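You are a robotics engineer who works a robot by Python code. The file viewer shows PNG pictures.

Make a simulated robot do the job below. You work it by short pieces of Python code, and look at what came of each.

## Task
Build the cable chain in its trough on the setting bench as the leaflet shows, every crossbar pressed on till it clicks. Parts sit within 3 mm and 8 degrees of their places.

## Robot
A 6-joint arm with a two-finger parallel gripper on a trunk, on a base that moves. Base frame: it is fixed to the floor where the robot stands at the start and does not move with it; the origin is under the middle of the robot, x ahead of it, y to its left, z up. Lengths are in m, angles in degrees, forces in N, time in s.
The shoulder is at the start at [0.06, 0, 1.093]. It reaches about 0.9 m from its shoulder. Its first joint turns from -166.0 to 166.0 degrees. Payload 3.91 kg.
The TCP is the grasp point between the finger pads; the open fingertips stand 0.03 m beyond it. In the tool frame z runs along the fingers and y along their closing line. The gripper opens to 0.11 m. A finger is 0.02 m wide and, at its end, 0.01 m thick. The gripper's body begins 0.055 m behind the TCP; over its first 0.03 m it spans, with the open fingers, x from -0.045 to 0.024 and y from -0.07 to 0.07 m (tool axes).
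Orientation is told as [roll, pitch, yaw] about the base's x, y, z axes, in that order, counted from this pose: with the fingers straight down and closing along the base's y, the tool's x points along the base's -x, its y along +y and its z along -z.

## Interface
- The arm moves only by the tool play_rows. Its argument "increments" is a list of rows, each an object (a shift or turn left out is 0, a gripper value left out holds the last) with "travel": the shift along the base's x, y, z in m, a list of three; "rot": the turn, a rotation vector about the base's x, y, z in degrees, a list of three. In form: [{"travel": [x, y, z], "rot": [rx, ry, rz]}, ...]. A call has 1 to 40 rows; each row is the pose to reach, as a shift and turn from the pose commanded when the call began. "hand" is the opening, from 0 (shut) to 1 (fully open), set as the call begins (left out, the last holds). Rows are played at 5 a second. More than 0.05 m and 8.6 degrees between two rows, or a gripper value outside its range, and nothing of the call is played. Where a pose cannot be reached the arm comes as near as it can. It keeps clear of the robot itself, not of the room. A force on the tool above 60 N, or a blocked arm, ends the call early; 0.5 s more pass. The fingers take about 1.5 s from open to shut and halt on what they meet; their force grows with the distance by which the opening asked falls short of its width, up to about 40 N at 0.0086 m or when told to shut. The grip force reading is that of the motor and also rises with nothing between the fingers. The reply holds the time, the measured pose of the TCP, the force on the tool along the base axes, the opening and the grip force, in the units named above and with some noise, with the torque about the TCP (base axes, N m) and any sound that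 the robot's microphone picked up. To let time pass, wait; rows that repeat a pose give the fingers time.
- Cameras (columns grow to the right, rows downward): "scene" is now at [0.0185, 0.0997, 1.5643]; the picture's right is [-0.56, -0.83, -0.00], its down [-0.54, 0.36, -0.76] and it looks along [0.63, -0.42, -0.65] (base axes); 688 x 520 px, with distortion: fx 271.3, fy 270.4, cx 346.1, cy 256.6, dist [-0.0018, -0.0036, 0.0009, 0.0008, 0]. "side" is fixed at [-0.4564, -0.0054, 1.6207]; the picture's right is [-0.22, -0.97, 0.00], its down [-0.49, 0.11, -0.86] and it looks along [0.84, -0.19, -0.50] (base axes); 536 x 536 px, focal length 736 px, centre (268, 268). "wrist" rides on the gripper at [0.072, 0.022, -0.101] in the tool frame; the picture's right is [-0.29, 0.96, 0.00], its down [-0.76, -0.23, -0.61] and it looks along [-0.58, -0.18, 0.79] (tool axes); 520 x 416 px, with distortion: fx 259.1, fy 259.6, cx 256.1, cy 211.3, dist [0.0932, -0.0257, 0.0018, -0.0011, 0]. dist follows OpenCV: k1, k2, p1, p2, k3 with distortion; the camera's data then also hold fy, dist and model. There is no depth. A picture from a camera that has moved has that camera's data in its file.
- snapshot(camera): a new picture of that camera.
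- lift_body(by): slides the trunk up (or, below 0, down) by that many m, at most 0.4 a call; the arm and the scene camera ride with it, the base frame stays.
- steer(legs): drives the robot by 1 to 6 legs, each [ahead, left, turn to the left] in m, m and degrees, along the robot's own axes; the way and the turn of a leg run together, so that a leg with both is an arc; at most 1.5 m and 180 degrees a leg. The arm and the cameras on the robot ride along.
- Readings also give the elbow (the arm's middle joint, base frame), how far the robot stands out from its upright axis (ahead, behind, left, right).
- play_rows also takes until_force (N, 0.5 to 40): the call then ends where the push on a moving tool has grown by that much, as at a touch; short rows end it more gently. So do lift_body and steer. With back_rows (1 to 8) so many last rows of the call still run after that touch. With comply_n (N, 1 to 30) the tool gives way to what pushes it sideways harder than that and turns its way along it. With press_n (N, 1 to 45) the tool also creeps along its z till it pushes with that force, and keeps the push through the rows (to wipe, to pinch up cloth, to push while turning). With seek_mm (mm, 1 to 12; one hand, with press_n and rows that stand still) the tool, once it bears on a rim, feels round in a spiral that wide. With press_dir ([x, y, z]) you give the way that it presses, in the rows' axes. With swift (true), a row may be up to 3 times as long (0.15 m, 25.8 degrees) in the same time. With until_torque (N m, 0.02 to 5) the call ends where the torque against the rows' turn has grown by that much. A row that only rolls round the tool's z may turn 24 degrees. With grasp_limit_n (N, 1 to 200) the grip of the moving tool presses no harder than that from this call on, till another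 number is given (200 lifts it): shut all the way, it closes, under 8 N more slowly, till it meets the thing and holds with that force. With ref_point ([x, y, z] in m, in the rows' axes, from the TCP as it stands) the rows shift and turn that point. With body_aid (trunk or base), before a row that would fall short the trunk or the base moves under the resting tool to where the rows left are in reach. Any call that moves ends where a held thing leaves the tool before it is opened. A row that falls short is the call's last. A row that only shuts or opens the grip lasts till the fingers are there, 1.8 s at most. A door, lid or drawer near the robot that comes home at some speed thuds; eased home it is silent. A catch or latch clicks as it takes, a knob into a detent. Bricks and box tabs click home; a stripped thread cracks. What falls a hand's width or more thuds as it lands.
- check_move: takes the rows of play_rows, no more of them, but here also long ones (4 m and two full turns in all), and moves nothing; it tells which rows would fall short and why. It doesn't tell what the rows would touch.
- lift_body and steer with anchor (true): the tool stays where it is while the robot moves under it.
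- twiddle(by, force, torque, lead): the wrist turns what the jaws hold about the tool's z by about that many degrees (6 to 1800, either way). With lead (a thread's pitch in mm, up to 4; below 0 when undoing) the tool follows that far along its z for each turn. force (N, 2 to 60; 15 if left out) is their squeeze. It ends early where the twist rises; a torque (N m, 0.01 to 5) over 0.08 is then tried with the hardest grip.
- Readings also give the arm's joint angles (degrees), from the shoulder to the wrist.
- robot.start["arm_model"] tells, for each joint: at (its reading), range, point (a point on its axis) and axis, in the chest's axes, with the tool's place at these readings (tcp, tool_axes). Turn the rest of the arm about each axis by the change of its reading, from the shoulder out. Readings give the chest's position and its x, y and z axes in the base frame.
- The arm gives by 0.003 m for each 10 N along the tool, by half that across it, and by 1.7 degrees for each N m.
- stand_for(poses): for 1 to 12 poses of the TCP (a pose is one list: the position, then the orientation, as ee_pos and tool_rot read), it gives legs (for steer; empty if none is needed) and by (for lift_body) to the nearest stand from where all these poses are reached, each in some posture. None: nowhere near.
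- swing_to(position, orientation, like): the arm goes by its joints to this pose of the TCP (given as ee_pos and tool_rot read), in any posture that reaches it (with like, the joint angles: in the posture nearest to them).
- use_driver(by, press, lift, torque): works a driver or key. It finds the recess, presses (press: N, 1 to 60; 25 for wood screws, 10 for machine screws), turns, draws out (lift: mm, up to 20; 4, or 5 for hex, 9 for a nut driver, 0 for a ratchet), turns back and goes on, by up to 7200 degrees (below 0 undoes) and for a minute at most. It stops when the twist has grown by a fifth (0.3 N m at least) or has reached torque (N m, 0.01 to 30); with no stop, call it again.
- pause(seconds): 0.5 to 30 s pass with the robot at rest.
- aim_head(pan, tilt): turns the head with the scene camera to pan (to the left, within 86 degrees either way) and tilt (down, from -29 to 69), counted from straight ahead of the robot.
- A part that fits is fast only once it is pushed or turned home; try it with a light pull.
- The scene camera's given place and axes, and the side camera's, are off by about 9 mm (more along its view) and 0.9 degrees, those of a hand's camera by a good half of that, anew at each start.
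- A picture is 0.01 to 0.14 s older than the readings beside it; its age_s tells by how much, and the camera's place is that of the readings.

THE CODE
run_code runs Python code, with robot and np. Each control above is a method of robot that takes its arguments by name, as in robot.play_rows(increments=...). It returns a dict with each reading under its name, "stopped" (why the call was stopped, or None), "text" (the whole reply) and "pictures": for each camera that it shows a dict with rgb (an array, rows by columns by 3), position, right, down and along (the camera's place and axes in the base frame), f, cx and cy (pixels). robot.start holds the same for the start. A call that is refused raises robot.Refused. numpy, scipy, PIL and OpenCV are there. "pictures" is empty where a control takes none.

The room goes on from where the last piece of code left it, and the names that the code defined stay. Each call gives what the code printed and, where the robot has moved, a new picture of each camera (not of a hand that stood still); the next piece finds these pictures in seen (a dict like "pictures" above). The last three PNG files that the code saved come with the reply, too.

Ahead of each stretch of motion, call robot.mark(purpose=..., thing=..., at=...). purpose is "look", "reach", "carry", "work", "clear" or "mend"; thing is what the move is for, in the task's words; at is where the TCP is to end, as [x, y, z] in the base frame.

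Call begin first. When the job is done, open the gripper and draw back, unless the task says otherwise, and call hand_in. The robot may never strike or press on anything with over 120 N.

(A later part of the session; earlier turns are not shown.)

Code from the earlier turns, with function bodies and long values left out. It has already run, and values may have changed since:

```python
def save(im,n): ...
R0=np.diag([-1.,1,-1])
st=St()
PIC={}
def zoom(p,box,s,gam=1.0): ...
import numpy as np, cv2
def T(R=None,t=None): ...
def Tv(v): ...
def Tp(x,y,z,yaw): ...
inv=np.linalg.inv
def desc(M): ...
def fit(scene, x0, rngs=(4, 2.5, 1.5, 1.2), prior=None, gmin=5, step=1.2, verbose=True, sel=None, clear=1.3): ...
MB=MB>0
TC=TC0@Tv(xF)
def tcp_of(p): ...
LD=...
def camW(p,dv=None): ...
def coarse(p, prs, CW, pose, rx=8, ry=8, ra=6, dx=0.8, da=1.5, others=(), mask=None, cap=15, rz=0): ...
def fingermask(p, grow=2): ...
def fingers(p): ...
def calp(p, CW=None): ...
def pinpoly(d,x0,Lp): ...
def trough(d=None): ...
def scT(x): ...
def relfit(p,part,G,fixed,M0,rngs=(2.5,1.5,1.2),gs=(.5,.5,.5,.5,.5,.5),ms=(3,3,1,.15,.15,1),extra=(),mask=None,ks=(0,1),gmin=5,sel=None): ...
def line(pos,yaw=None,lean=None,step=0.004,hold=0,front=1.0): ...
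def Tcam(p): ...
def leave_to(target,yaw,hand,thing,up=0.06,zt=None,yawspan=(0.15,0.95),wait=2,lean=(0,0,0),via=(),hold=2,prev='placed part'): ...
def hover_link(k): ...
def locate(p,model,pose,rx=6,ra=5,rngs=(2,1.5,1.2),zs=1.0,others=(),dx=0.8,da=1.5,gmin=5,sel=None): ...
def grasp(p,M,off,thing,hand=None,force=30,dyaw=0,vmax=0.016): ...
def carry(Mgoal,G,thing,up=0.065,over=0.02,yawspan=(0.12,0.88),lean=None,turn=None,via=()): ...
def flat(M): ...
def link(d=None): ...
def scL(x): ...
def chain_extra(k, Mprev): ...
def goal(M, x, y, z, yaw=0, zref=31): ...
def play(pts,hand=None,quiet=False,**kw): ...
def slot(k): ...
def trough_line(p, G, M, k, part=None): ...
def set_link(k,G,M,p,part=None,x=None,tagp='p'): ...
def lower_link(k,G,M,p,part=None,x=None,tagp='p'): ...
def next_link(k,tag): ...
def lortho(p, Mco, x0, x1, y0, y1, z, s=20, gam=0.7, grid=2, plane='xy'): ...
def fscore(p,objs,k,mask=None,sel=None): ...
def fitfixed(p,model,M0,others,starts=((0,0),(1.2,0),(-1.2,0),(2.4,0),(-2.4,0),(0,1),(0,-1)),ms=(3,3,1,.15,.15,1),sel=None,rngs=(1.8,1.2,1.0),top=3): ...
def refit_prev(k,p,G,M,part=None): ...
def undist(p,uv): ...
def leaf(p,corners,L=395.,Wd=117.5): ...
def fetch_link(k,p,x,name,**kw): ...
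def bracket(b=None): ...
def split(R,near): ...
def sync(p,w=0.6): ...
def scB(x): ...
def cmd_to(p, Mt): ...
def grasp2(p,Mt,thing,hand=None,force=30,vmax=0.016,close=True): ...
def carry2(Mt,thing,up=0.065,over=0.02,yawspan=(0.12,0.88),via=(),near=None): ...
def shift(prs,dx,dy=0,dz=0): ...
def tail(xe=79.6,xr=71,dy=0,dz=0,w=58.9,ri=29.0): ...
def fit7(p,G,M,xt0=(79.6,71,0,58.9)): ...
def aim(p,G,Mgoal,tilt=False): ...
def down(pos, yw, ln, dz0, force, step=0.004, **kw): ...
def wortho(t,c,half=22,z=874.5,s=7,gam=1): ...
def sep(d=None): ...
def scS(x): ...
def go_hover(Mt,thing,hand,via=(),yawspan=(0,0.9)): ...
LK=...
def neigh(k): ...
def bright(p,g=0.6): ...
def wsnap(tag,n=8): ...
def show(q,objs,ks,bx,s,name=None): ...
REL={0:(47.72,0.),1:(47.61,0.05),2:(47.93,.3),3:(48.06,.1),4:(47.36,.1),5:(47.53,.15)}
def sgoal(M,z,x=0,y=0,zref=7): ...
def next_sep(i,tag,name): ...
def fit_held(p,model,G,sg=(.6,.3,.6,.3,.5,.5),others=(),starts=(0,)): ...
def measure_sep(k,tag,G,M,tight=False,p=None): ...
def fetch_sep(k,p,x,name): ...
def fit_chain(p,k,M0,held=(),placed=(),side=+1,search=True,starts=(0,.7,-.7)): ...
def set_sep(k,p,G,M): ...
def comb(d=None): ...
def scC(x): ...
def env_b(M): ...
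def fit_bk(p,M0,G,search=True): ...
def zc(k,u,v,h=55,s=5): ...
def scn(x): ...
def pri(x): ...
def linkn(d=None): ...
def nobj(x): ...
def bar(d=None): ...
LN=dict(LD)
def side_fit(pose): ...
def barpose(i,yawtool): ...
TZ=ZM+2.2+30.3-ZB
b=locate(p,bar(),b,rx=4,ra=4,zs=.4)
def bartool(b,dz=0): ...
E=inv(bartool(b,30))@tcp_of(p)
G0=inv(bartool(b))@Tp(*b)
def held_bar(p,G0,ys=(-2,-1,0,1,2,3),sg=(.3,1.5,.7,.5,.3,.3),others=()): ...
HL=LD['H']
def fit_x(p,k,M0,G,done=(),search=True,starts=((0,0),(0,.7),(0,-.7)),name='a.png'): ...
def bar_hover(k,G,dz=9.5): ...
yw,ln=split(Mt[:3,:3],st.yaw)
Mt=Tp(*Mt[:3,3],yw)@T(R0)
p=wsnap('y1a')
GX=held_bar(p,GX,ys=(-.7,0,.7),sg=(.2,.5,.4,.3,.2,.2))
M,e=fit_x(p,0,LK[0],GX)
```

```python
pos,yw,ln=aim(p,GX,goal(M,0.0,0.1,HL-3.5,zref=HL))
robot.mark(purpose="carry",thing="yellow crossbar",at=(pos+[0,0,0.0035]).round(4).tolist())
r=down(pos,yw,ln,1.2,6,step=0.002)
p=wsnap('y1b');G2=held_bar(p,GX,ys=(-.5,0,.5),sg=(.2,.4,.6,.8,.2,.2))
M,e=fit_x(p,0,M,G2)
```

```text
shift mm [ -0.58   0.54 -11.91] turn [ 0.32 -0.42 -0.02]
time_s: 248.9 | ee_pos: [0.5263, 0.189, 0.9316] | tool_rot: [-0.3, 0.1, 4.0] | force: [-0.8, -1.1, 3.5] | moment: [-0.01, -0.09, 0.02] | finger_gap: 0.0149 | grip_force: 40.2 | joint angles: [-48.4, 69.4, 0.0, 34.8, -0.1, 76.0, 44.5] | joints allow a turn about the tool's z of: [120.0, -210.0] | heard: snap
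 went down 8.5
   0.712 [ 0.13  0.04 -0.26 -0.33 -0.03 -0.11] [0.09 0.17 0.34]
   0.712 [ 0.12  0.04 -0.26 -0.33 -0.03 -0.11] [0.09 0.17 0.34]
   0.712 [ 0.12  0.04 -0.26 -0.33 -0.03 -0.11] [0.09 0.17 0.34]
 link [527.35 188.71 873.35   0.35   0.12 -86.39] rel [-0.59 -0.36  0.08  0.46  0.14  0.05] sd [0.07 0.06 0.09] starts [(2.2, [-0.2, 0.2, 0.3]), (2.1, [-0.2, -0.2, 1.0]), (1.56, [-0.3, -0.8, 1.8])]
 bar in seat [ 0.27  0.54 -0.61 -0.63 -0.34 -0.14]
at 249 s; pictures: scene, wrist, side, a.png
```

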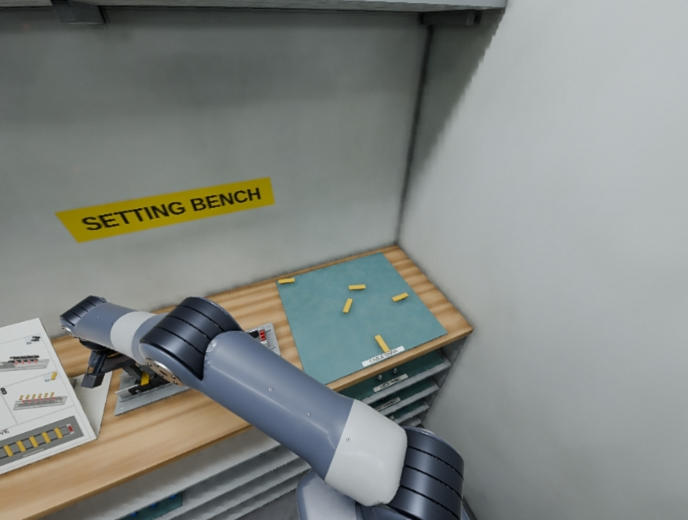

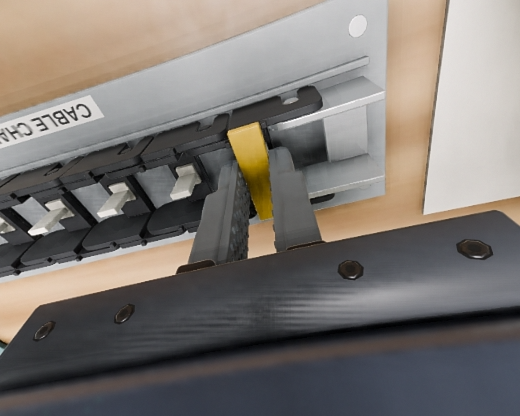

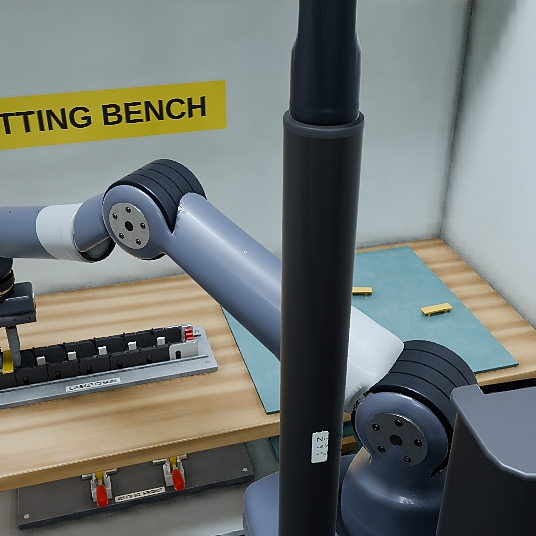

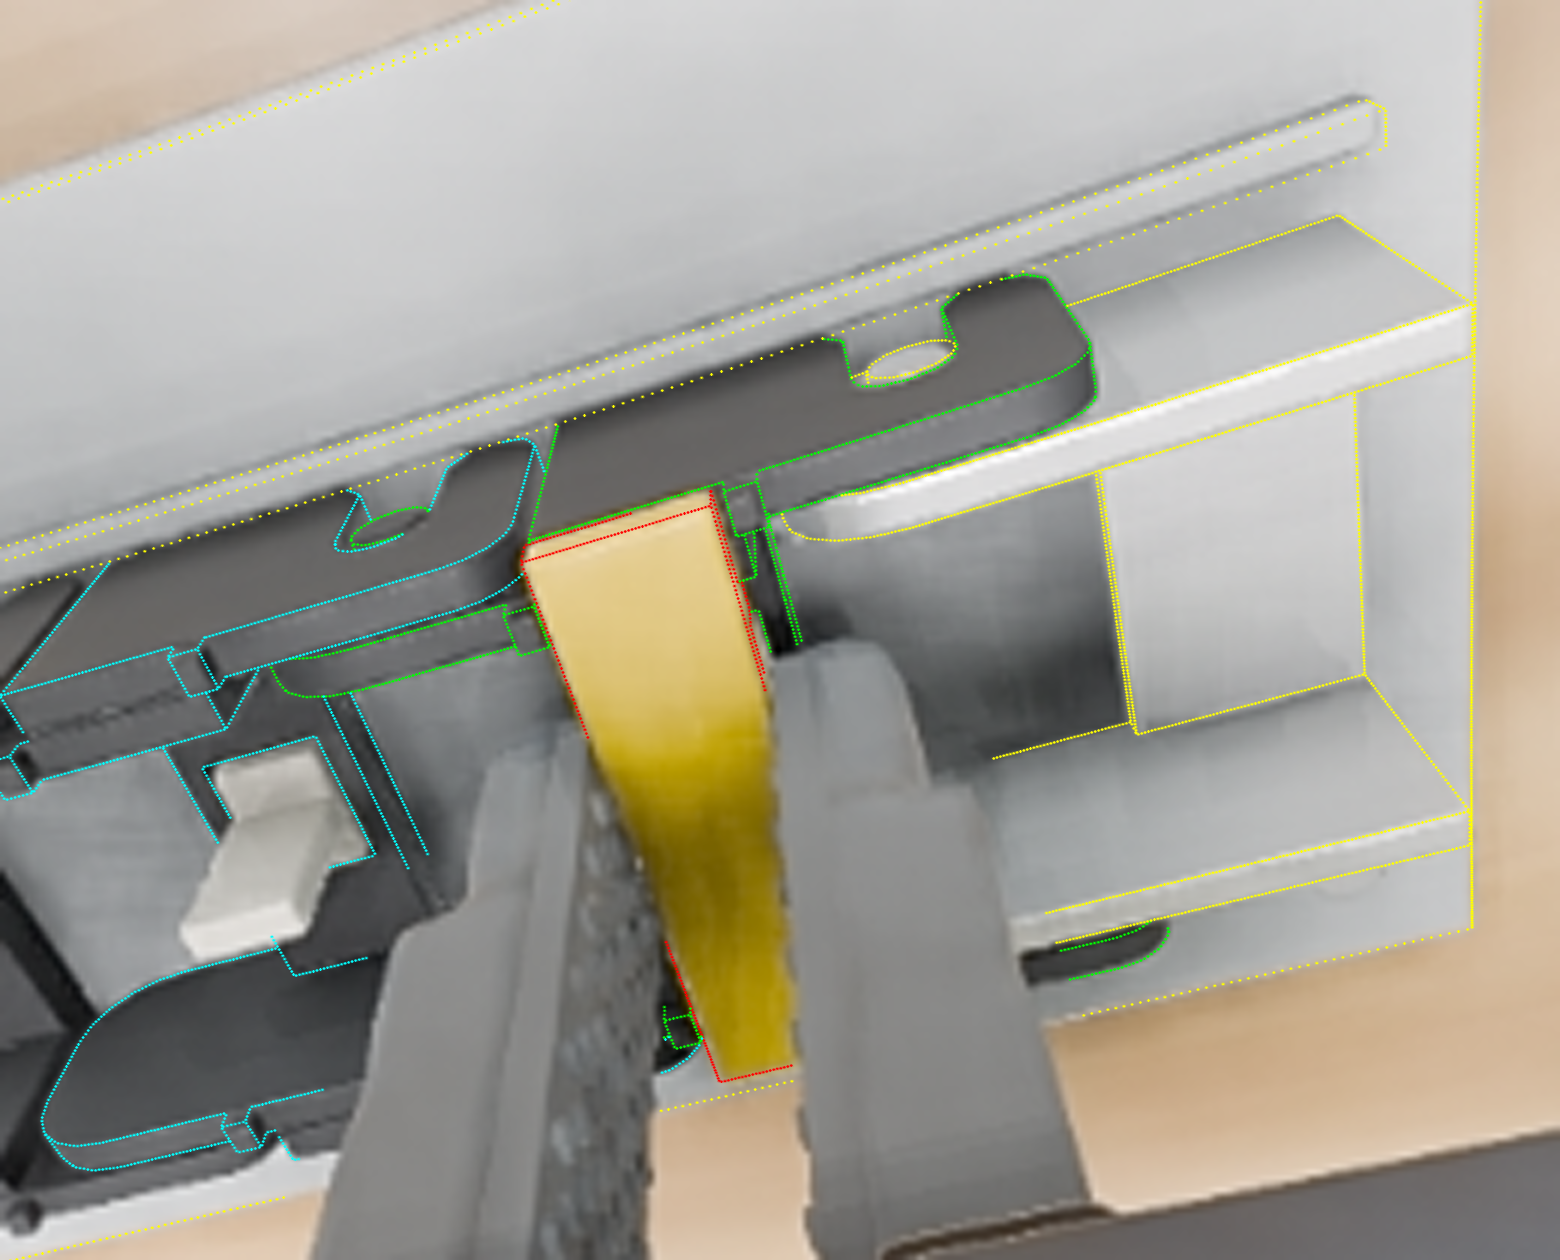

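```python
zc0=st.p[2]+0.0035-0.0006
robot.mark(purpose="work",thing="yellow crossbar",at=[round(float(a),4) for a in (st.p[0],st.p[1],zc0)])
r=play(line(st.p-[0,0,0.004],step=0.002,hold=1),until_force=16)
r=play(line([st.p[0],st.p[1],zc0+0.002],step=0.004,hold=2))
p=wsnap('y1c');G3=held_bar(p,GX,ys=(-.5,0,.5),sg=(.2,.4,.6,.8,.2,.2))
M3,e=fit_x(p,0,M,G3)
```

```text
time_s: 249.9 | ee_pos: [0.5263, 0.189, 0.9316] | tool_rot: [-0.3, 0.1, 4.0] | force: [-2.6, -2.7, 10.9] | moment: [-0.04, 0.0, -0.01] | finger_gap: 0.0149 | grip_force: 39.9 | joint angles: [-48.4, 69.6, 0.0, 34.6, -0.1, 76.1, 44.5] | joints allow a turn about the tool's z of: [120.0, -210.0]
time_s: 251.0 | ee_pos: [0.5256, 0.1889, 0.9342] | tool_rot: [-0.3, 0.3, 3.9] | force: [-0.6, -0.1, -0.6] | mean force: [-0.15, -0.19, -1.01] | moment: [0.01, -0.04, -0.03] | finger_gap: 0.0149 | grip_force: 40.3 | joint angles: [-48.4, 69.3, 0.0, 34.5, 0.0, 76.5, 44.4] | joints allow a turn about the tool's z of: [120.0, -210.0]
   0.696 [ 0.11  0.04 -0.18 -0.17 -0.04 -0.09] [0.09 0.17 0.34]
   0.696 [ 0.11  0.04 -0.18 -0.17 -0.04 -0.09] [0.09 0.17 0.34]
   0.696 [ 0.11  0.04 -0.18 -0.17 -0.04 -0.09] [0.09 0.17 0.34]
 link [527.93 189.39 872.77  -0.19   0.5  -86.25] rel [-0.52 -0.5   0.13  0.91 -0.44 -0.5 ] sd [0.09 0.09 0.14] starts [(1.79, [-0.2, 0.6, -1.6]), (1.64, [-0.2, 0.7, -1.0]), (1.63, [-0.1, -0.2, -0.5])]
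 bar in seat [ 0.04 -0.62  2.89 -0.66 -0.32 -0.28]
at 251 s; pictures: scene, wrist, side, a.png
```

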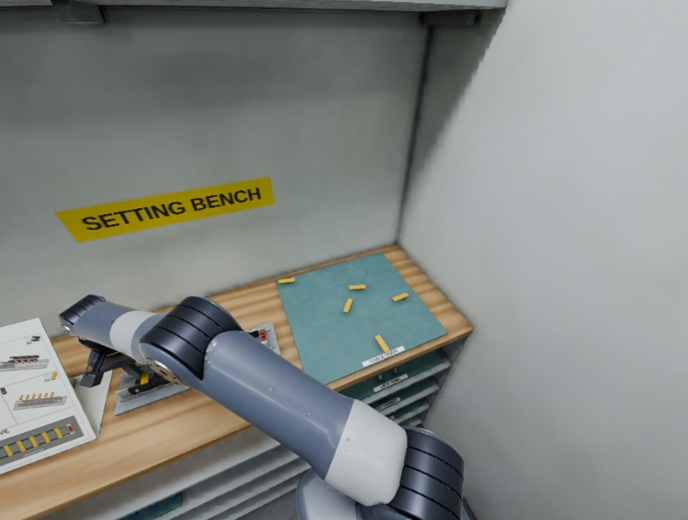

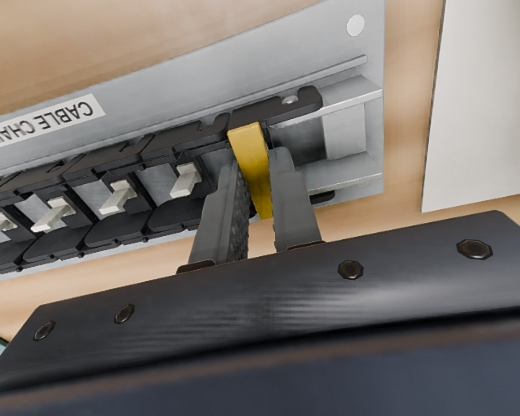

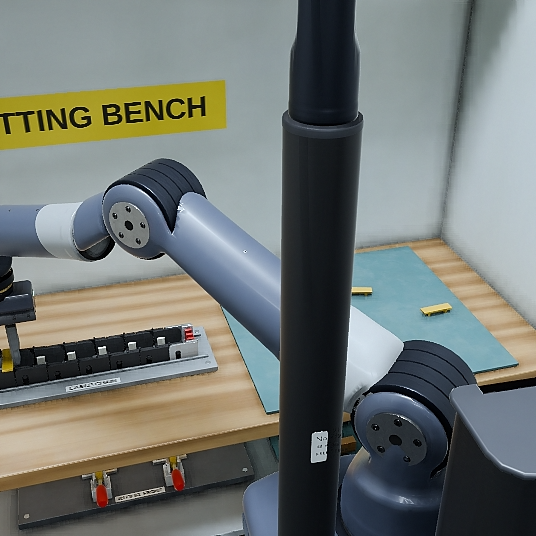

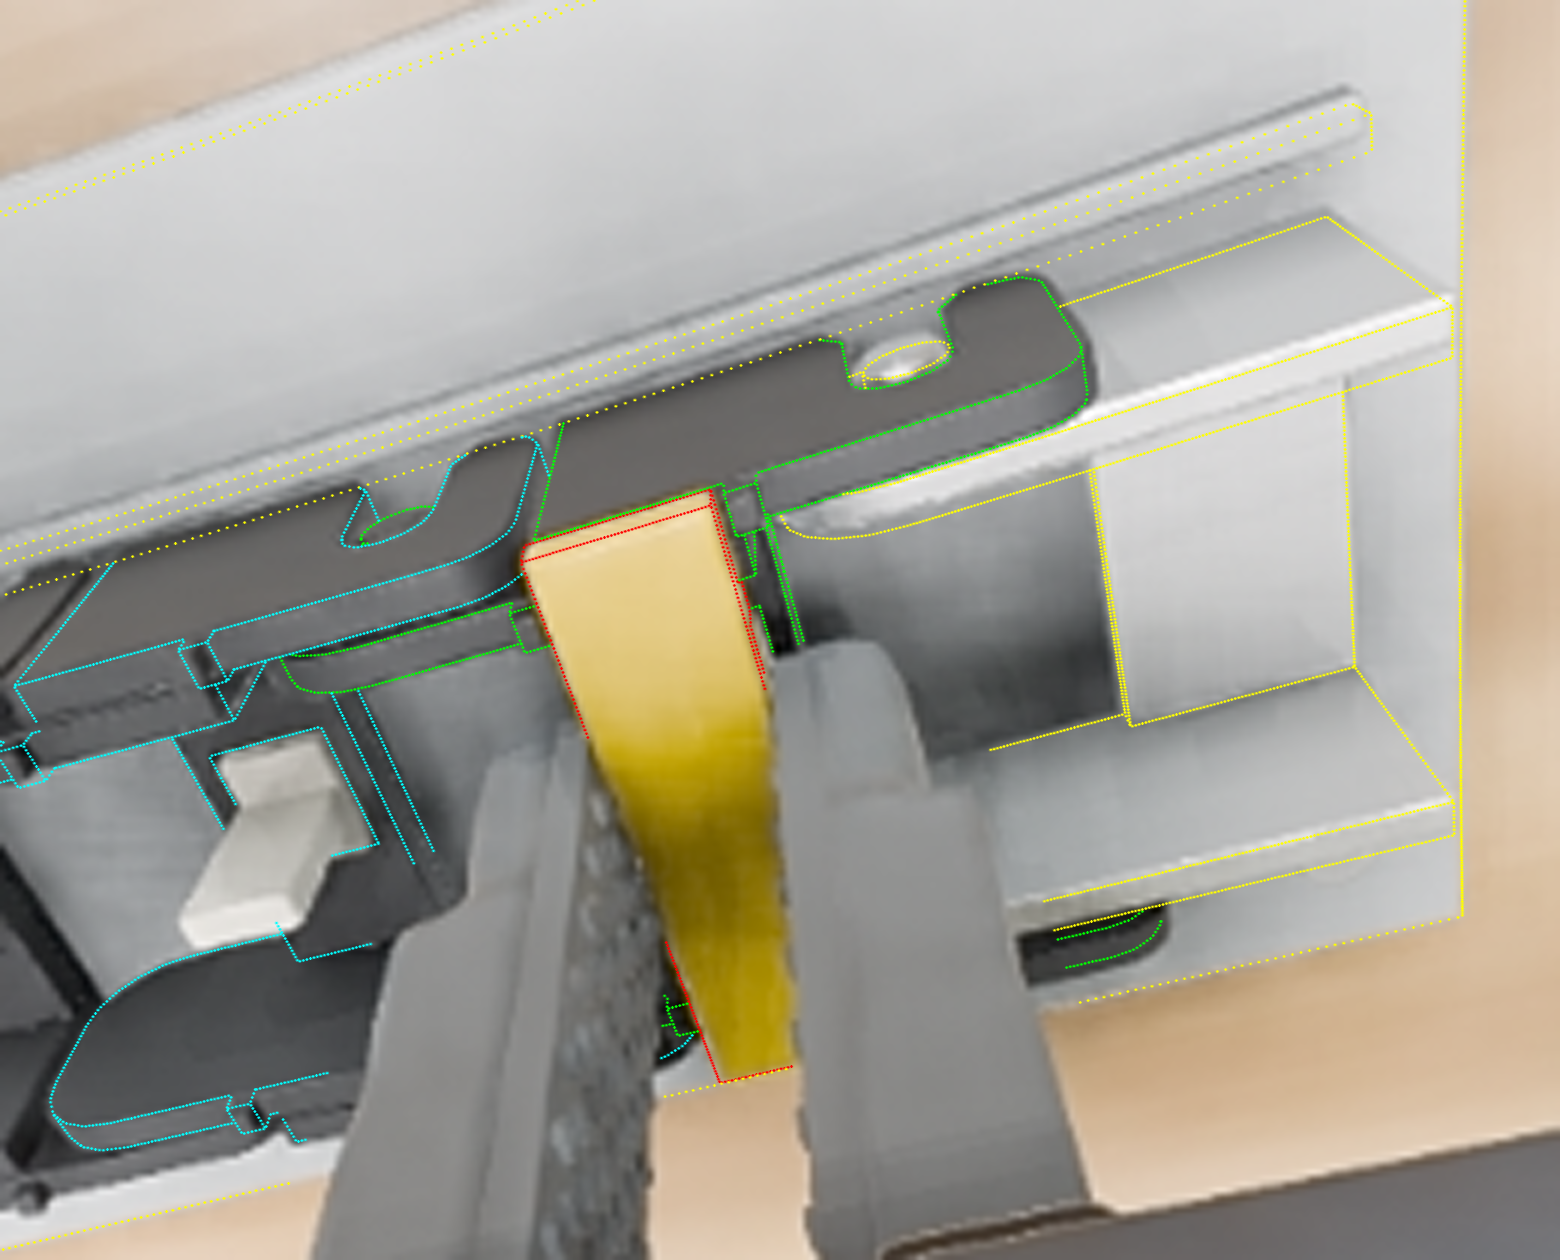

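```python
def cmp2(a,b,bx=(170,60,370,230),s=5,name='a.png'):
    A=zoom(PIC[a],bx,s,.6);B=zoom(PIC[b],bx,s,.6)
    g1=A.mean(2);g2=B.mean(2);save(np.dstack([g1,g2,g2]).astype(np.uint8),name)
cmp2('y1b','y1c',s=7)
def link_in_hand(p,Mtl):
    q=bright(p,.65);lk=linkn(LN);best=[]
    for dz in (0,-1.3,-2.6):
        best.append((dz,round(float(fscore(q,[(lk,inv(TC)@Mtl@Tp(0,0,dz,0)),(bar(),inv(TC)@GX),fingers(p)],0)),2)))
    print(' link follows? score by drop',best)
link_in_hand(p,inv(tcp_of(PIC['y1b']))@M)
```

```text
link follows? score by drop [(0, 0.54), (-1.3, 0.31), (-2.6, 0.28)]
at 251 s; pictures: a.png
```

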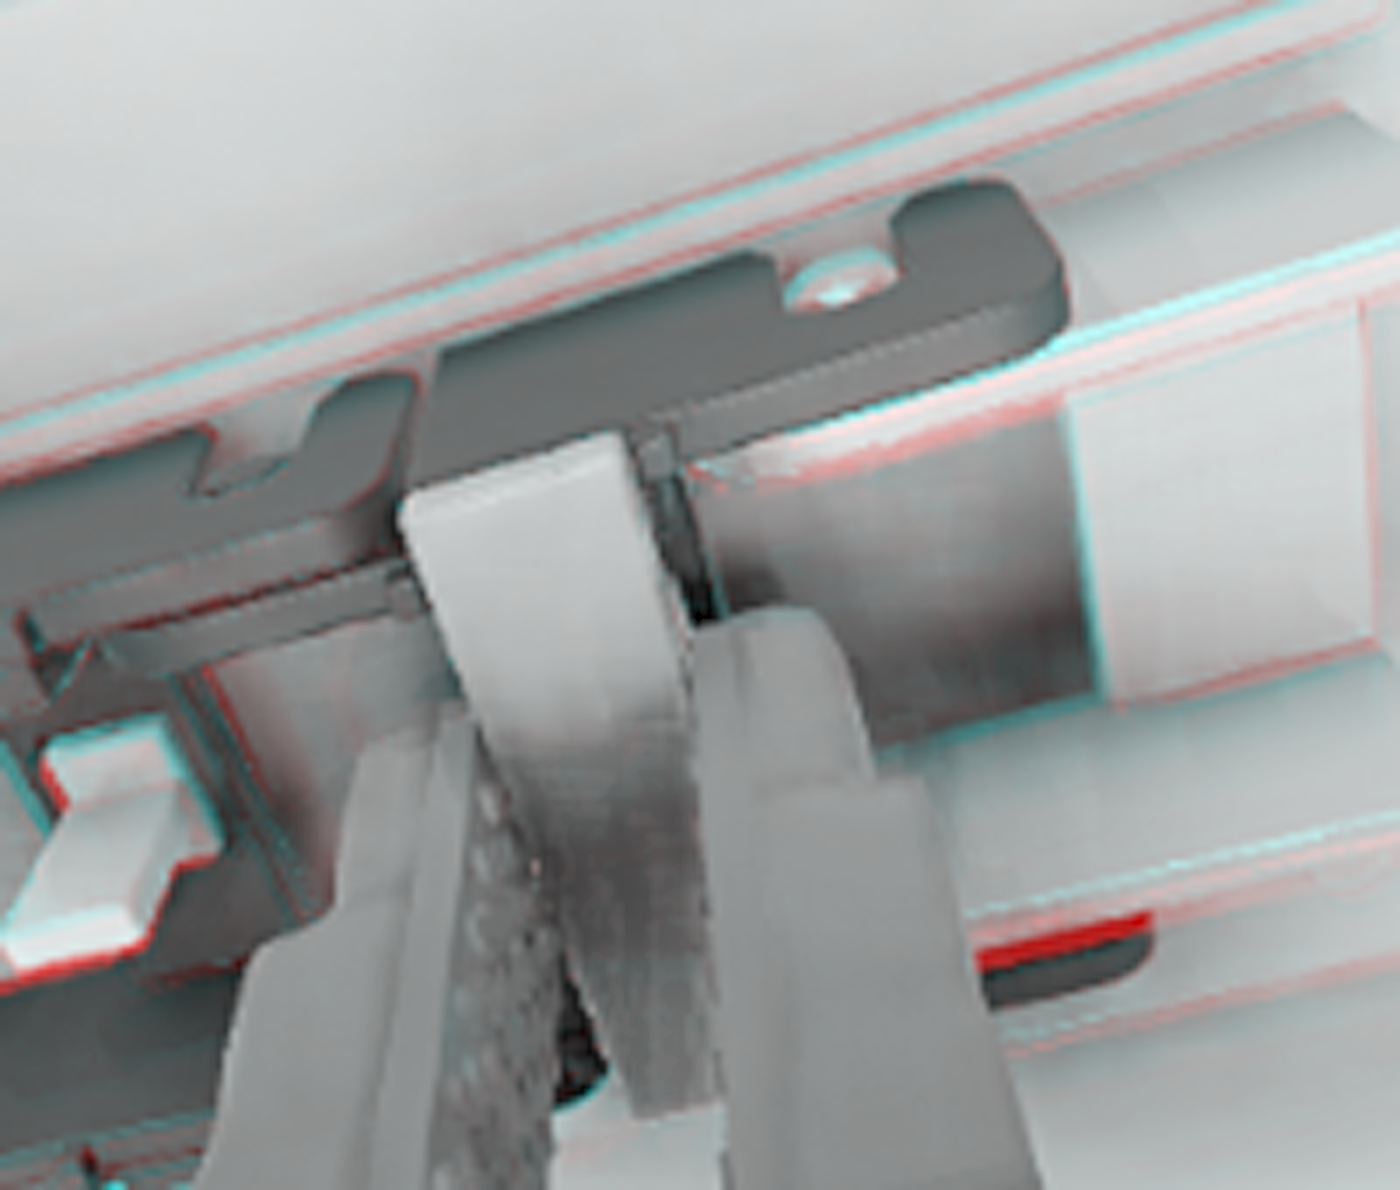

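```python
def set_back(dz):
    t=st.p-[0,0,dz/1000];robot.mark(purpose="work",thing="yellow crossbar",at=t.round(4).tolist())
    return play(line(t,step=0.002))
def next_bar(i,yawtool,tag):
    b=barpose(i,yawtool);Mt=bartool(b,30);t=Mt[:3,3]/1000
    r=leave_to(t,b[3]+90,0.26,'yellow crossbar',up=0.04,via=[t+[0,0,0.025]])
    p=wsnap(tag);b=locate(p,bar(),b,rx=4,ra=4,zs=.4);show(p,locate.sc[1],[0],(190,70,320,220),5,'a.png');return p,b
r=set_back(3.2)
p,b=next_bar(1,-38,'x2a')
```

```text
time_s: 251.7 | ee_pos: [0.5261, 0.1874, 0.9304] | tool_rot: [-0.3, 0.2, 3.9] | force: [0.1, 0.4, 0.2] | moment: [0.03, -0.03, 0.0] | finger_gap: 0.0149 | grip_force: 40.0 | joint angles: [-48.4, 69.3, 0.0, 34.9, 0.0, 76.0, 44.4] | joints allow a turn about the tool's z of: [120.0, -210.0]
time_s: 257.6 | ee_pos: [0.5862, -0.3725, 0.9333] | tool_rot: [-0.2, 0.3, -37.7] | force: [0.8, -0.6, 0.4] | mean force: [-0.17, -0.06, 0.09] | moment: [0.02, 0.02, 0.01] | finger_gap: 0.0288 | grip_force: 0.0 | joint angles: [8.6, 46.9, 0.0, 79.7, -0.1, 53.6, 29.0] | joints allow a turn about the tool's z of: [140.0, -200.0]
fit: v0k0 n135 0.15
 located [ 585.66 -373.06  875.39 -127.89] sd [0.06 0.11 0.28 0.17] off guess [-1.  -1.  -0.  -0.1] score 14.9
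at 258 s; pictures: scene, wrist, side, a.png
```

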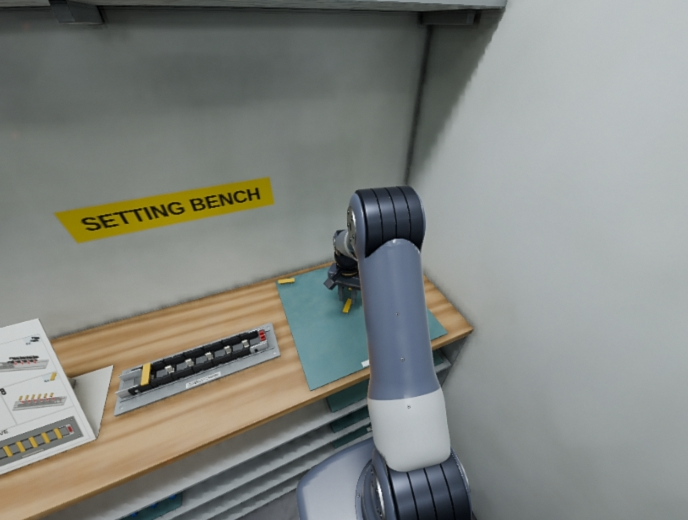

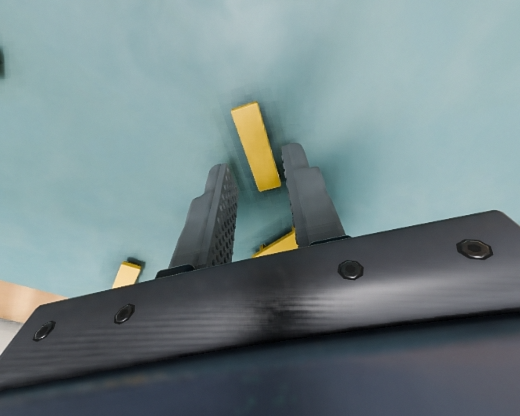

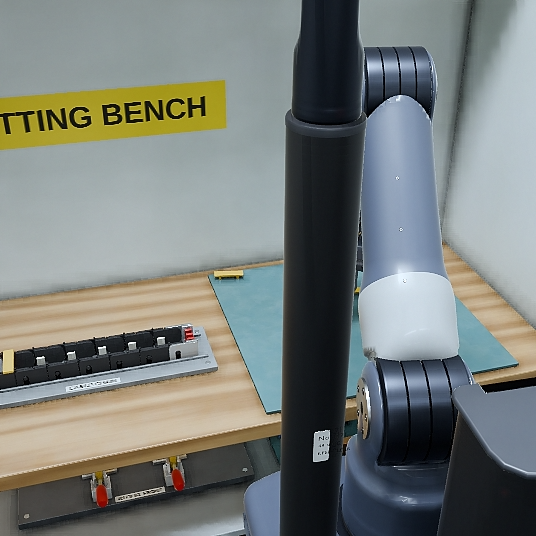

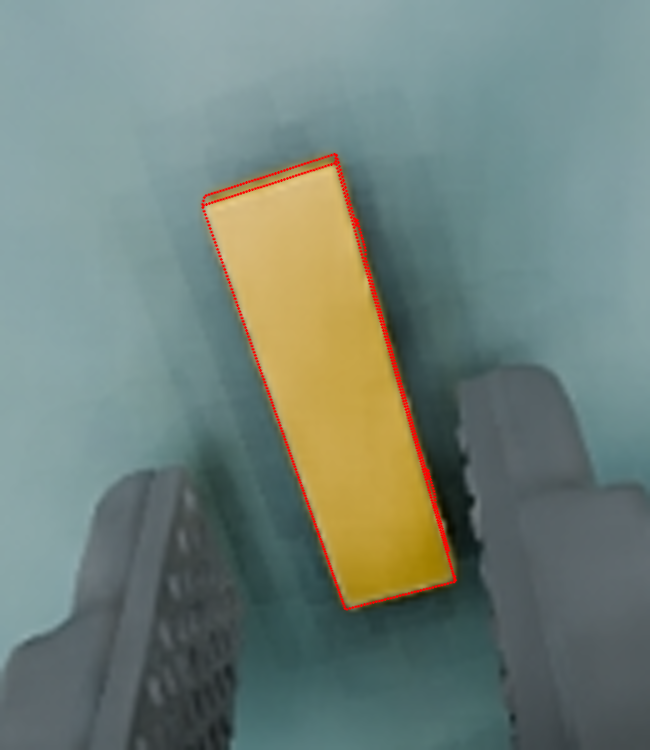

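```python
def take_bar(p,b,k,tag):
    r=grasp2(p,bartool(b),'yellow crossbar',force=38)
    assert 0.0135<r['finger_gap']<0.0165
    p=wsnap('x%sc'%tag);G=held_bar(p,G0,ys=(-3,-2,-1,0,1,2,3))
    im=show(p,[(bar(),inv(TC)@G),fingers(p)],[0],(210,110,300,230),6,'b.png')
    Mt=bar_hover(k,G,10);yw,ln=split(Mt[:3,:3],3.5);Mt=Tp(*Mt[:3,3],yw)@T(R0)
    r=carry2(Mt,'yellow crossbar',up=0.075,over=0.022,near=3.5)
    p=wsnap('y%sa'%tag);G=held_bar(p,G,ys=(-.7,0,.7),sg=(.2,.5,.3,.3,.2,.2))
    M,e=fit_x(p,k,LK[k],G,done=range(k));return p,G,M
p,GX,M=take_bar(p,b,1,'2')
```

```text
time_s: 258.4 | ee_pos: [0.5871, -0.3727, 0.9029] | tool_rot: [-0.2, 0.3, -37.7] | force: [0.1, -0.8, -0.2] | moment: [0.02, 0.0, 0.03] | finger_gap: 0.0288 | grip_force: 0.0 | joint angles: [8.7, 50.3, 0.0, 80.1, -0.1, 49.8, 28.9] | joints allow a turn about the tool's z of: [140.0, -200.0]
time_s: 259.2 | ee_pos: [0.5865, -0.3724, 0.9022] | tool_rot: [-0.2, 0.3, -37.7] | force: [0.6, -0.6, 0.0] | mean force: [0.25, -0.49, -0.15] | moment: [0.02, 0.02, 0.02] | finger_gap: 0.0148 | grip_force: 39.7 | joint angles: [8.7, 50.3, 0.0, 79.9, -0.1, 50.0, 28.9] | joints allow a turn about the tool's z of: [140.0, -200.0]
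   0.782 [-0.01  0.77  0.11  0.19 -0.07 -0.25] [0.09 0.18 0.38]
   0.676 [ 0.33  2.19 -1.27 -0.39 -0.01 -0.32] [0.09 0.19 0.39]
   0.609 [-0.03 -0.38  0.21  0.21 -0.08 -0.26] [0.1  0.2  0.43]
   0.607 [-0.03 -0.38  0.2   0.21 -0.08 -0.26] [0.1  0.2  0.43]
time_s: 264.1 | ee_pos: [0.5319, 0.14, 0.9415] | tool_rot: [0.0, 0.3, 3.8] | force: [0.2, -0.7, -0.2] | mean force: [-0.24, -0.05, -0.12] | moment: [-0.02, 0.02, -0.01] | finger_gap: 0.0148 | grip_force: 40.3 | joint angles: [-45.0, 62.5, 0.0, 46.8, 0.1, 70.8, 41.2] | joints allow a turn about the tool's z of: [130.0, -210.0]
   0.638 [-0.02 -0.04 -0.27 -0.41  0.04  0.12] [0.07 0.1  0.22]
   0.61 [-0.04 -0.99  0.19  0.49 -0.02  0.15] [0.07 0.1  0.23]
   0.488 [-0.06  1.04  0.06 -0.17  0.01  0.13] [0.08 0.11 0.26]
 link [530.41 140.3  873.19  -0.02   0.1  -86.07] rel [ 0.01  0.12 -0.3   0.14 -0.18 -0.22] sd [0.08 0.07 0.12] starts [(2.51, [-0.2, 0.1, 0.1]), (2.5, [-0.2, 0.1, 0.1]), (2.25, [-0.1, -0.0, 0.2])]
 bar in seat [ 0.49  1.29  9.44 -0.54  0.01 -0.29]
at 264 s; pictures: scene, wrist, side, b.png, a.png
```

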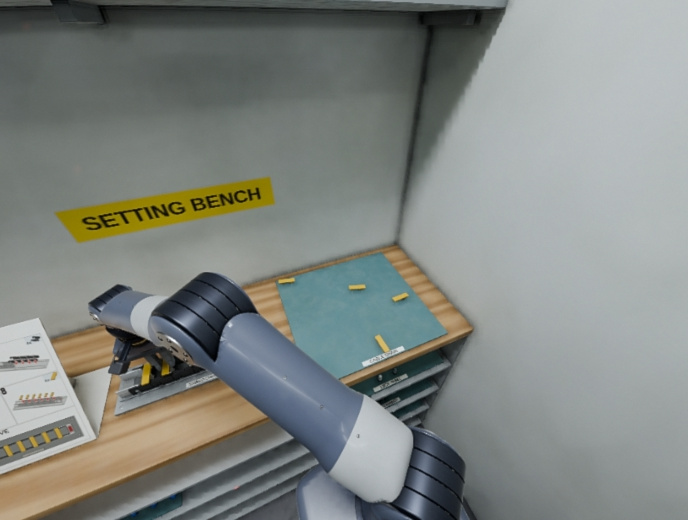

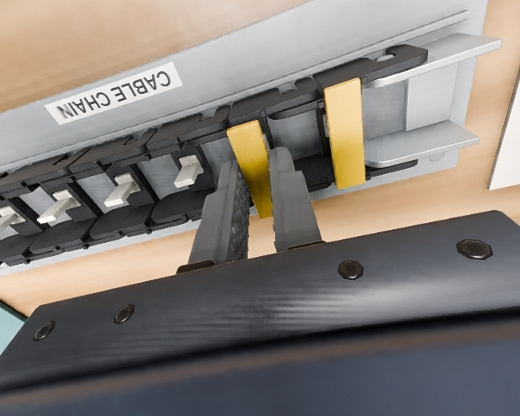

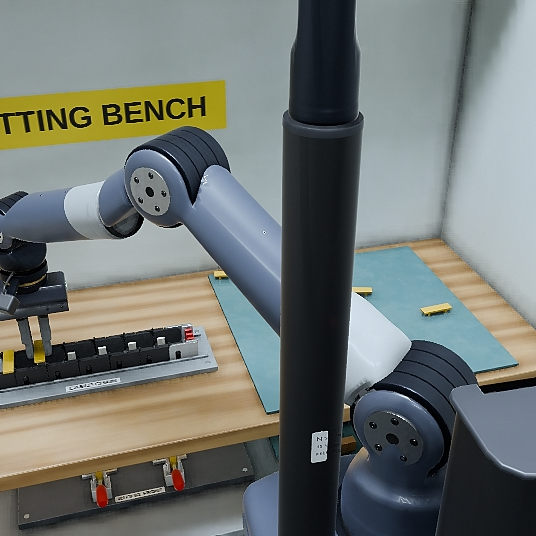

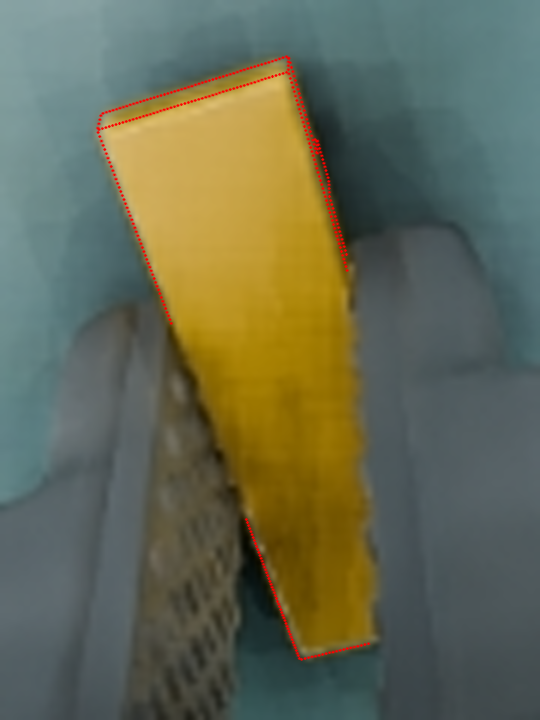

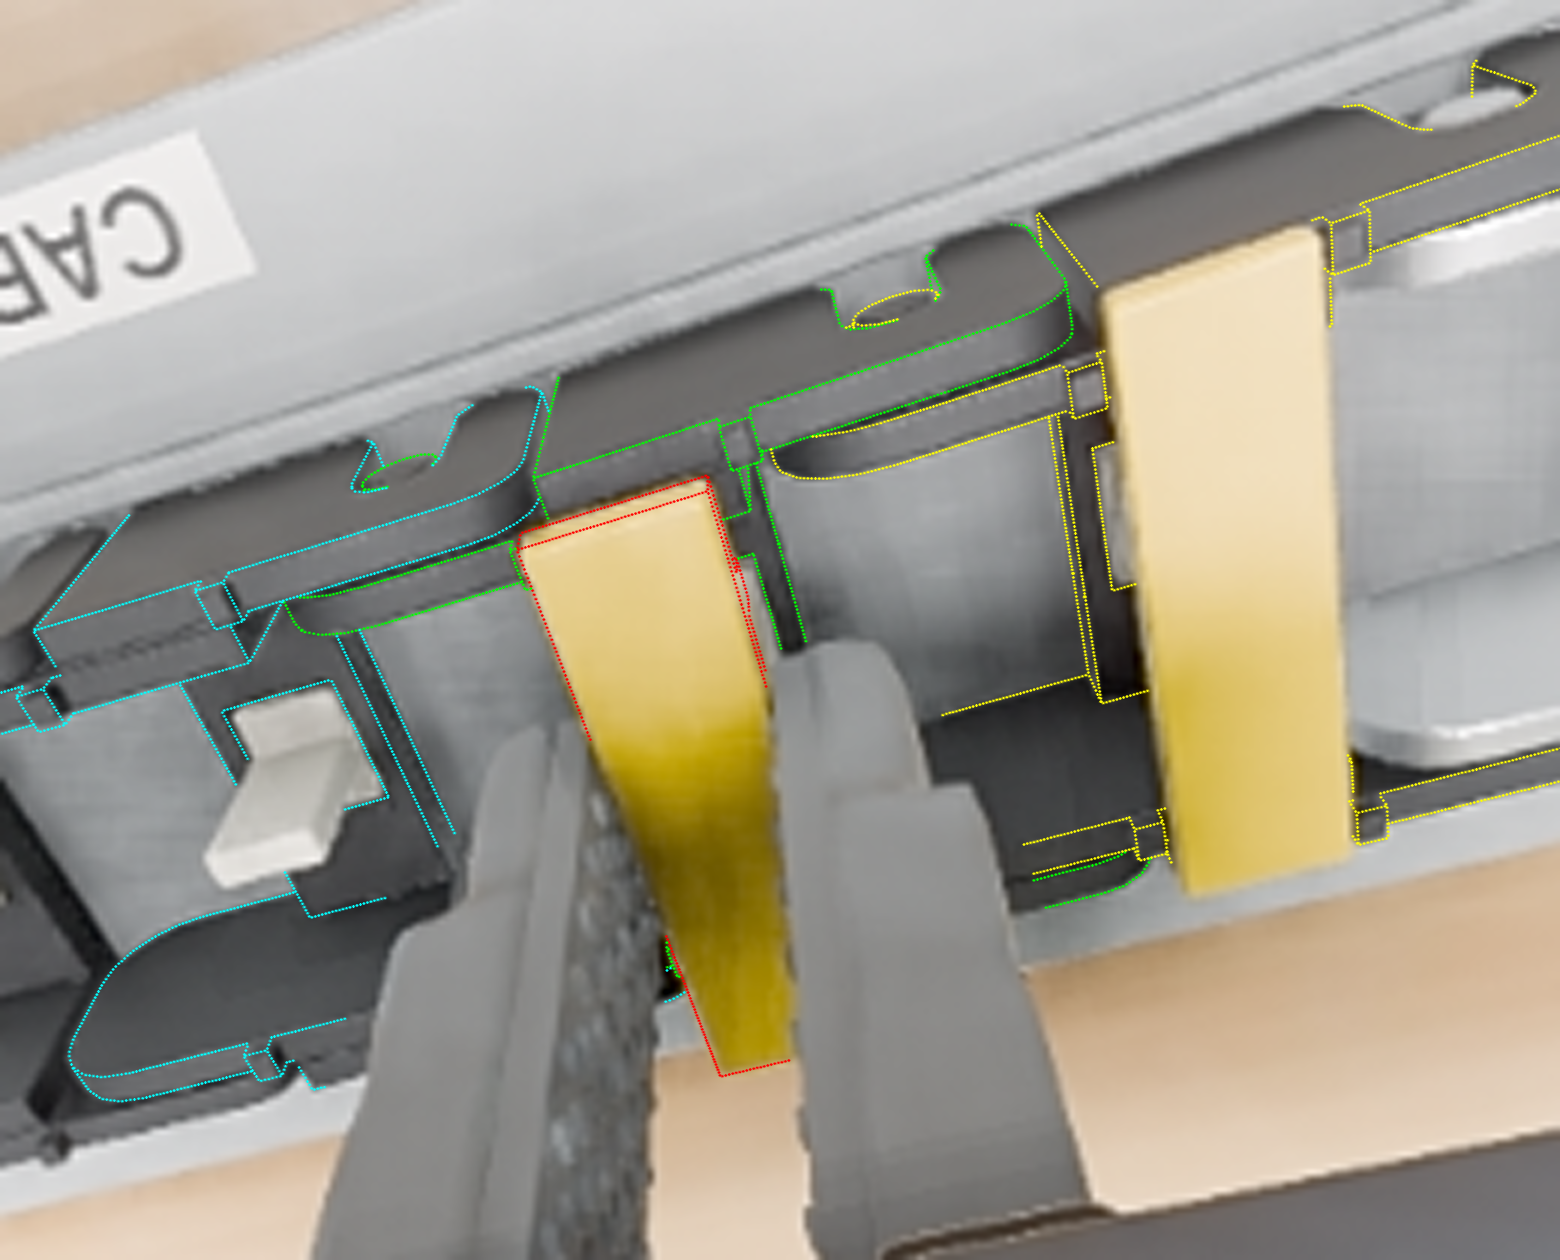

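```python
def press_bar(p,G,M,k,tag,done):
    pos,yw,ln=aim(p,G,goal(M,0.1,0.3,HL-5.5,zref=HL))
    robot.mark(purpose="work",thing="yellow crossbar",at=(pos+[0,0,0.005]).round(4).tolist())
    r=down(pos,yw,ln,1.5,12,step=0.0025)
    p=wsnap('y%sb'%tag);G2=held_bar(p,G,ys=(0,),sg=(.2,.4,.6,.8,.2,.2))
    M,e=fit_x(p,k,M,G2,done=done);return p,M,r
p,M,r=press_bar(p,GX,M,1,'2',range(1));print(st.p)
```

```text
shift mm [ -1.01   0.32 -14.94] turn [ 0.03 -0.54  0.29]
time_s: 265.7 | ee_pos: [0.5291, 0.1409, 0.9317] | tool_rot: [-0.1, 0.3, 4.2] | force: [-2.0, -0.9, 8.1] | moment: [-0.14, 0.06, -0.02] | finger_gap: 0.0148 | grip_force: 40.0 | joint angles: [-45.2, 63.4, 0.0, 47.0, 0.0, 69.9, 40.9] | joints allow a turn about the tool's z of: [130.0, -210.0] | heard: snap
 went down 9.8
   0.703 [ 0.16  0.07 -0.26 -0.18 -0.02 -0.23] [0.09 0.17 0.35]
 link [529.25 140.41 872.39   0.02   0.07 -86.15] rel [-0.    0.34 -0.39  0.21  0.28 -0.12] sd [0.09 0.07 0.11] starts [(2.4, [-0.1, 0.0, -0.8]), (2.27, [-0.1, -0.1, -0.3]), (1.75, [-0.0, 0.6, -0.8])]
 bar in seat [ 0.12  0.42 -0.36 -0.66 -0.2  -0.  ]
[0.52900663 0.14003275 0.92610318]
at 266 s; pictures: scene, wrist, side, a.png
```

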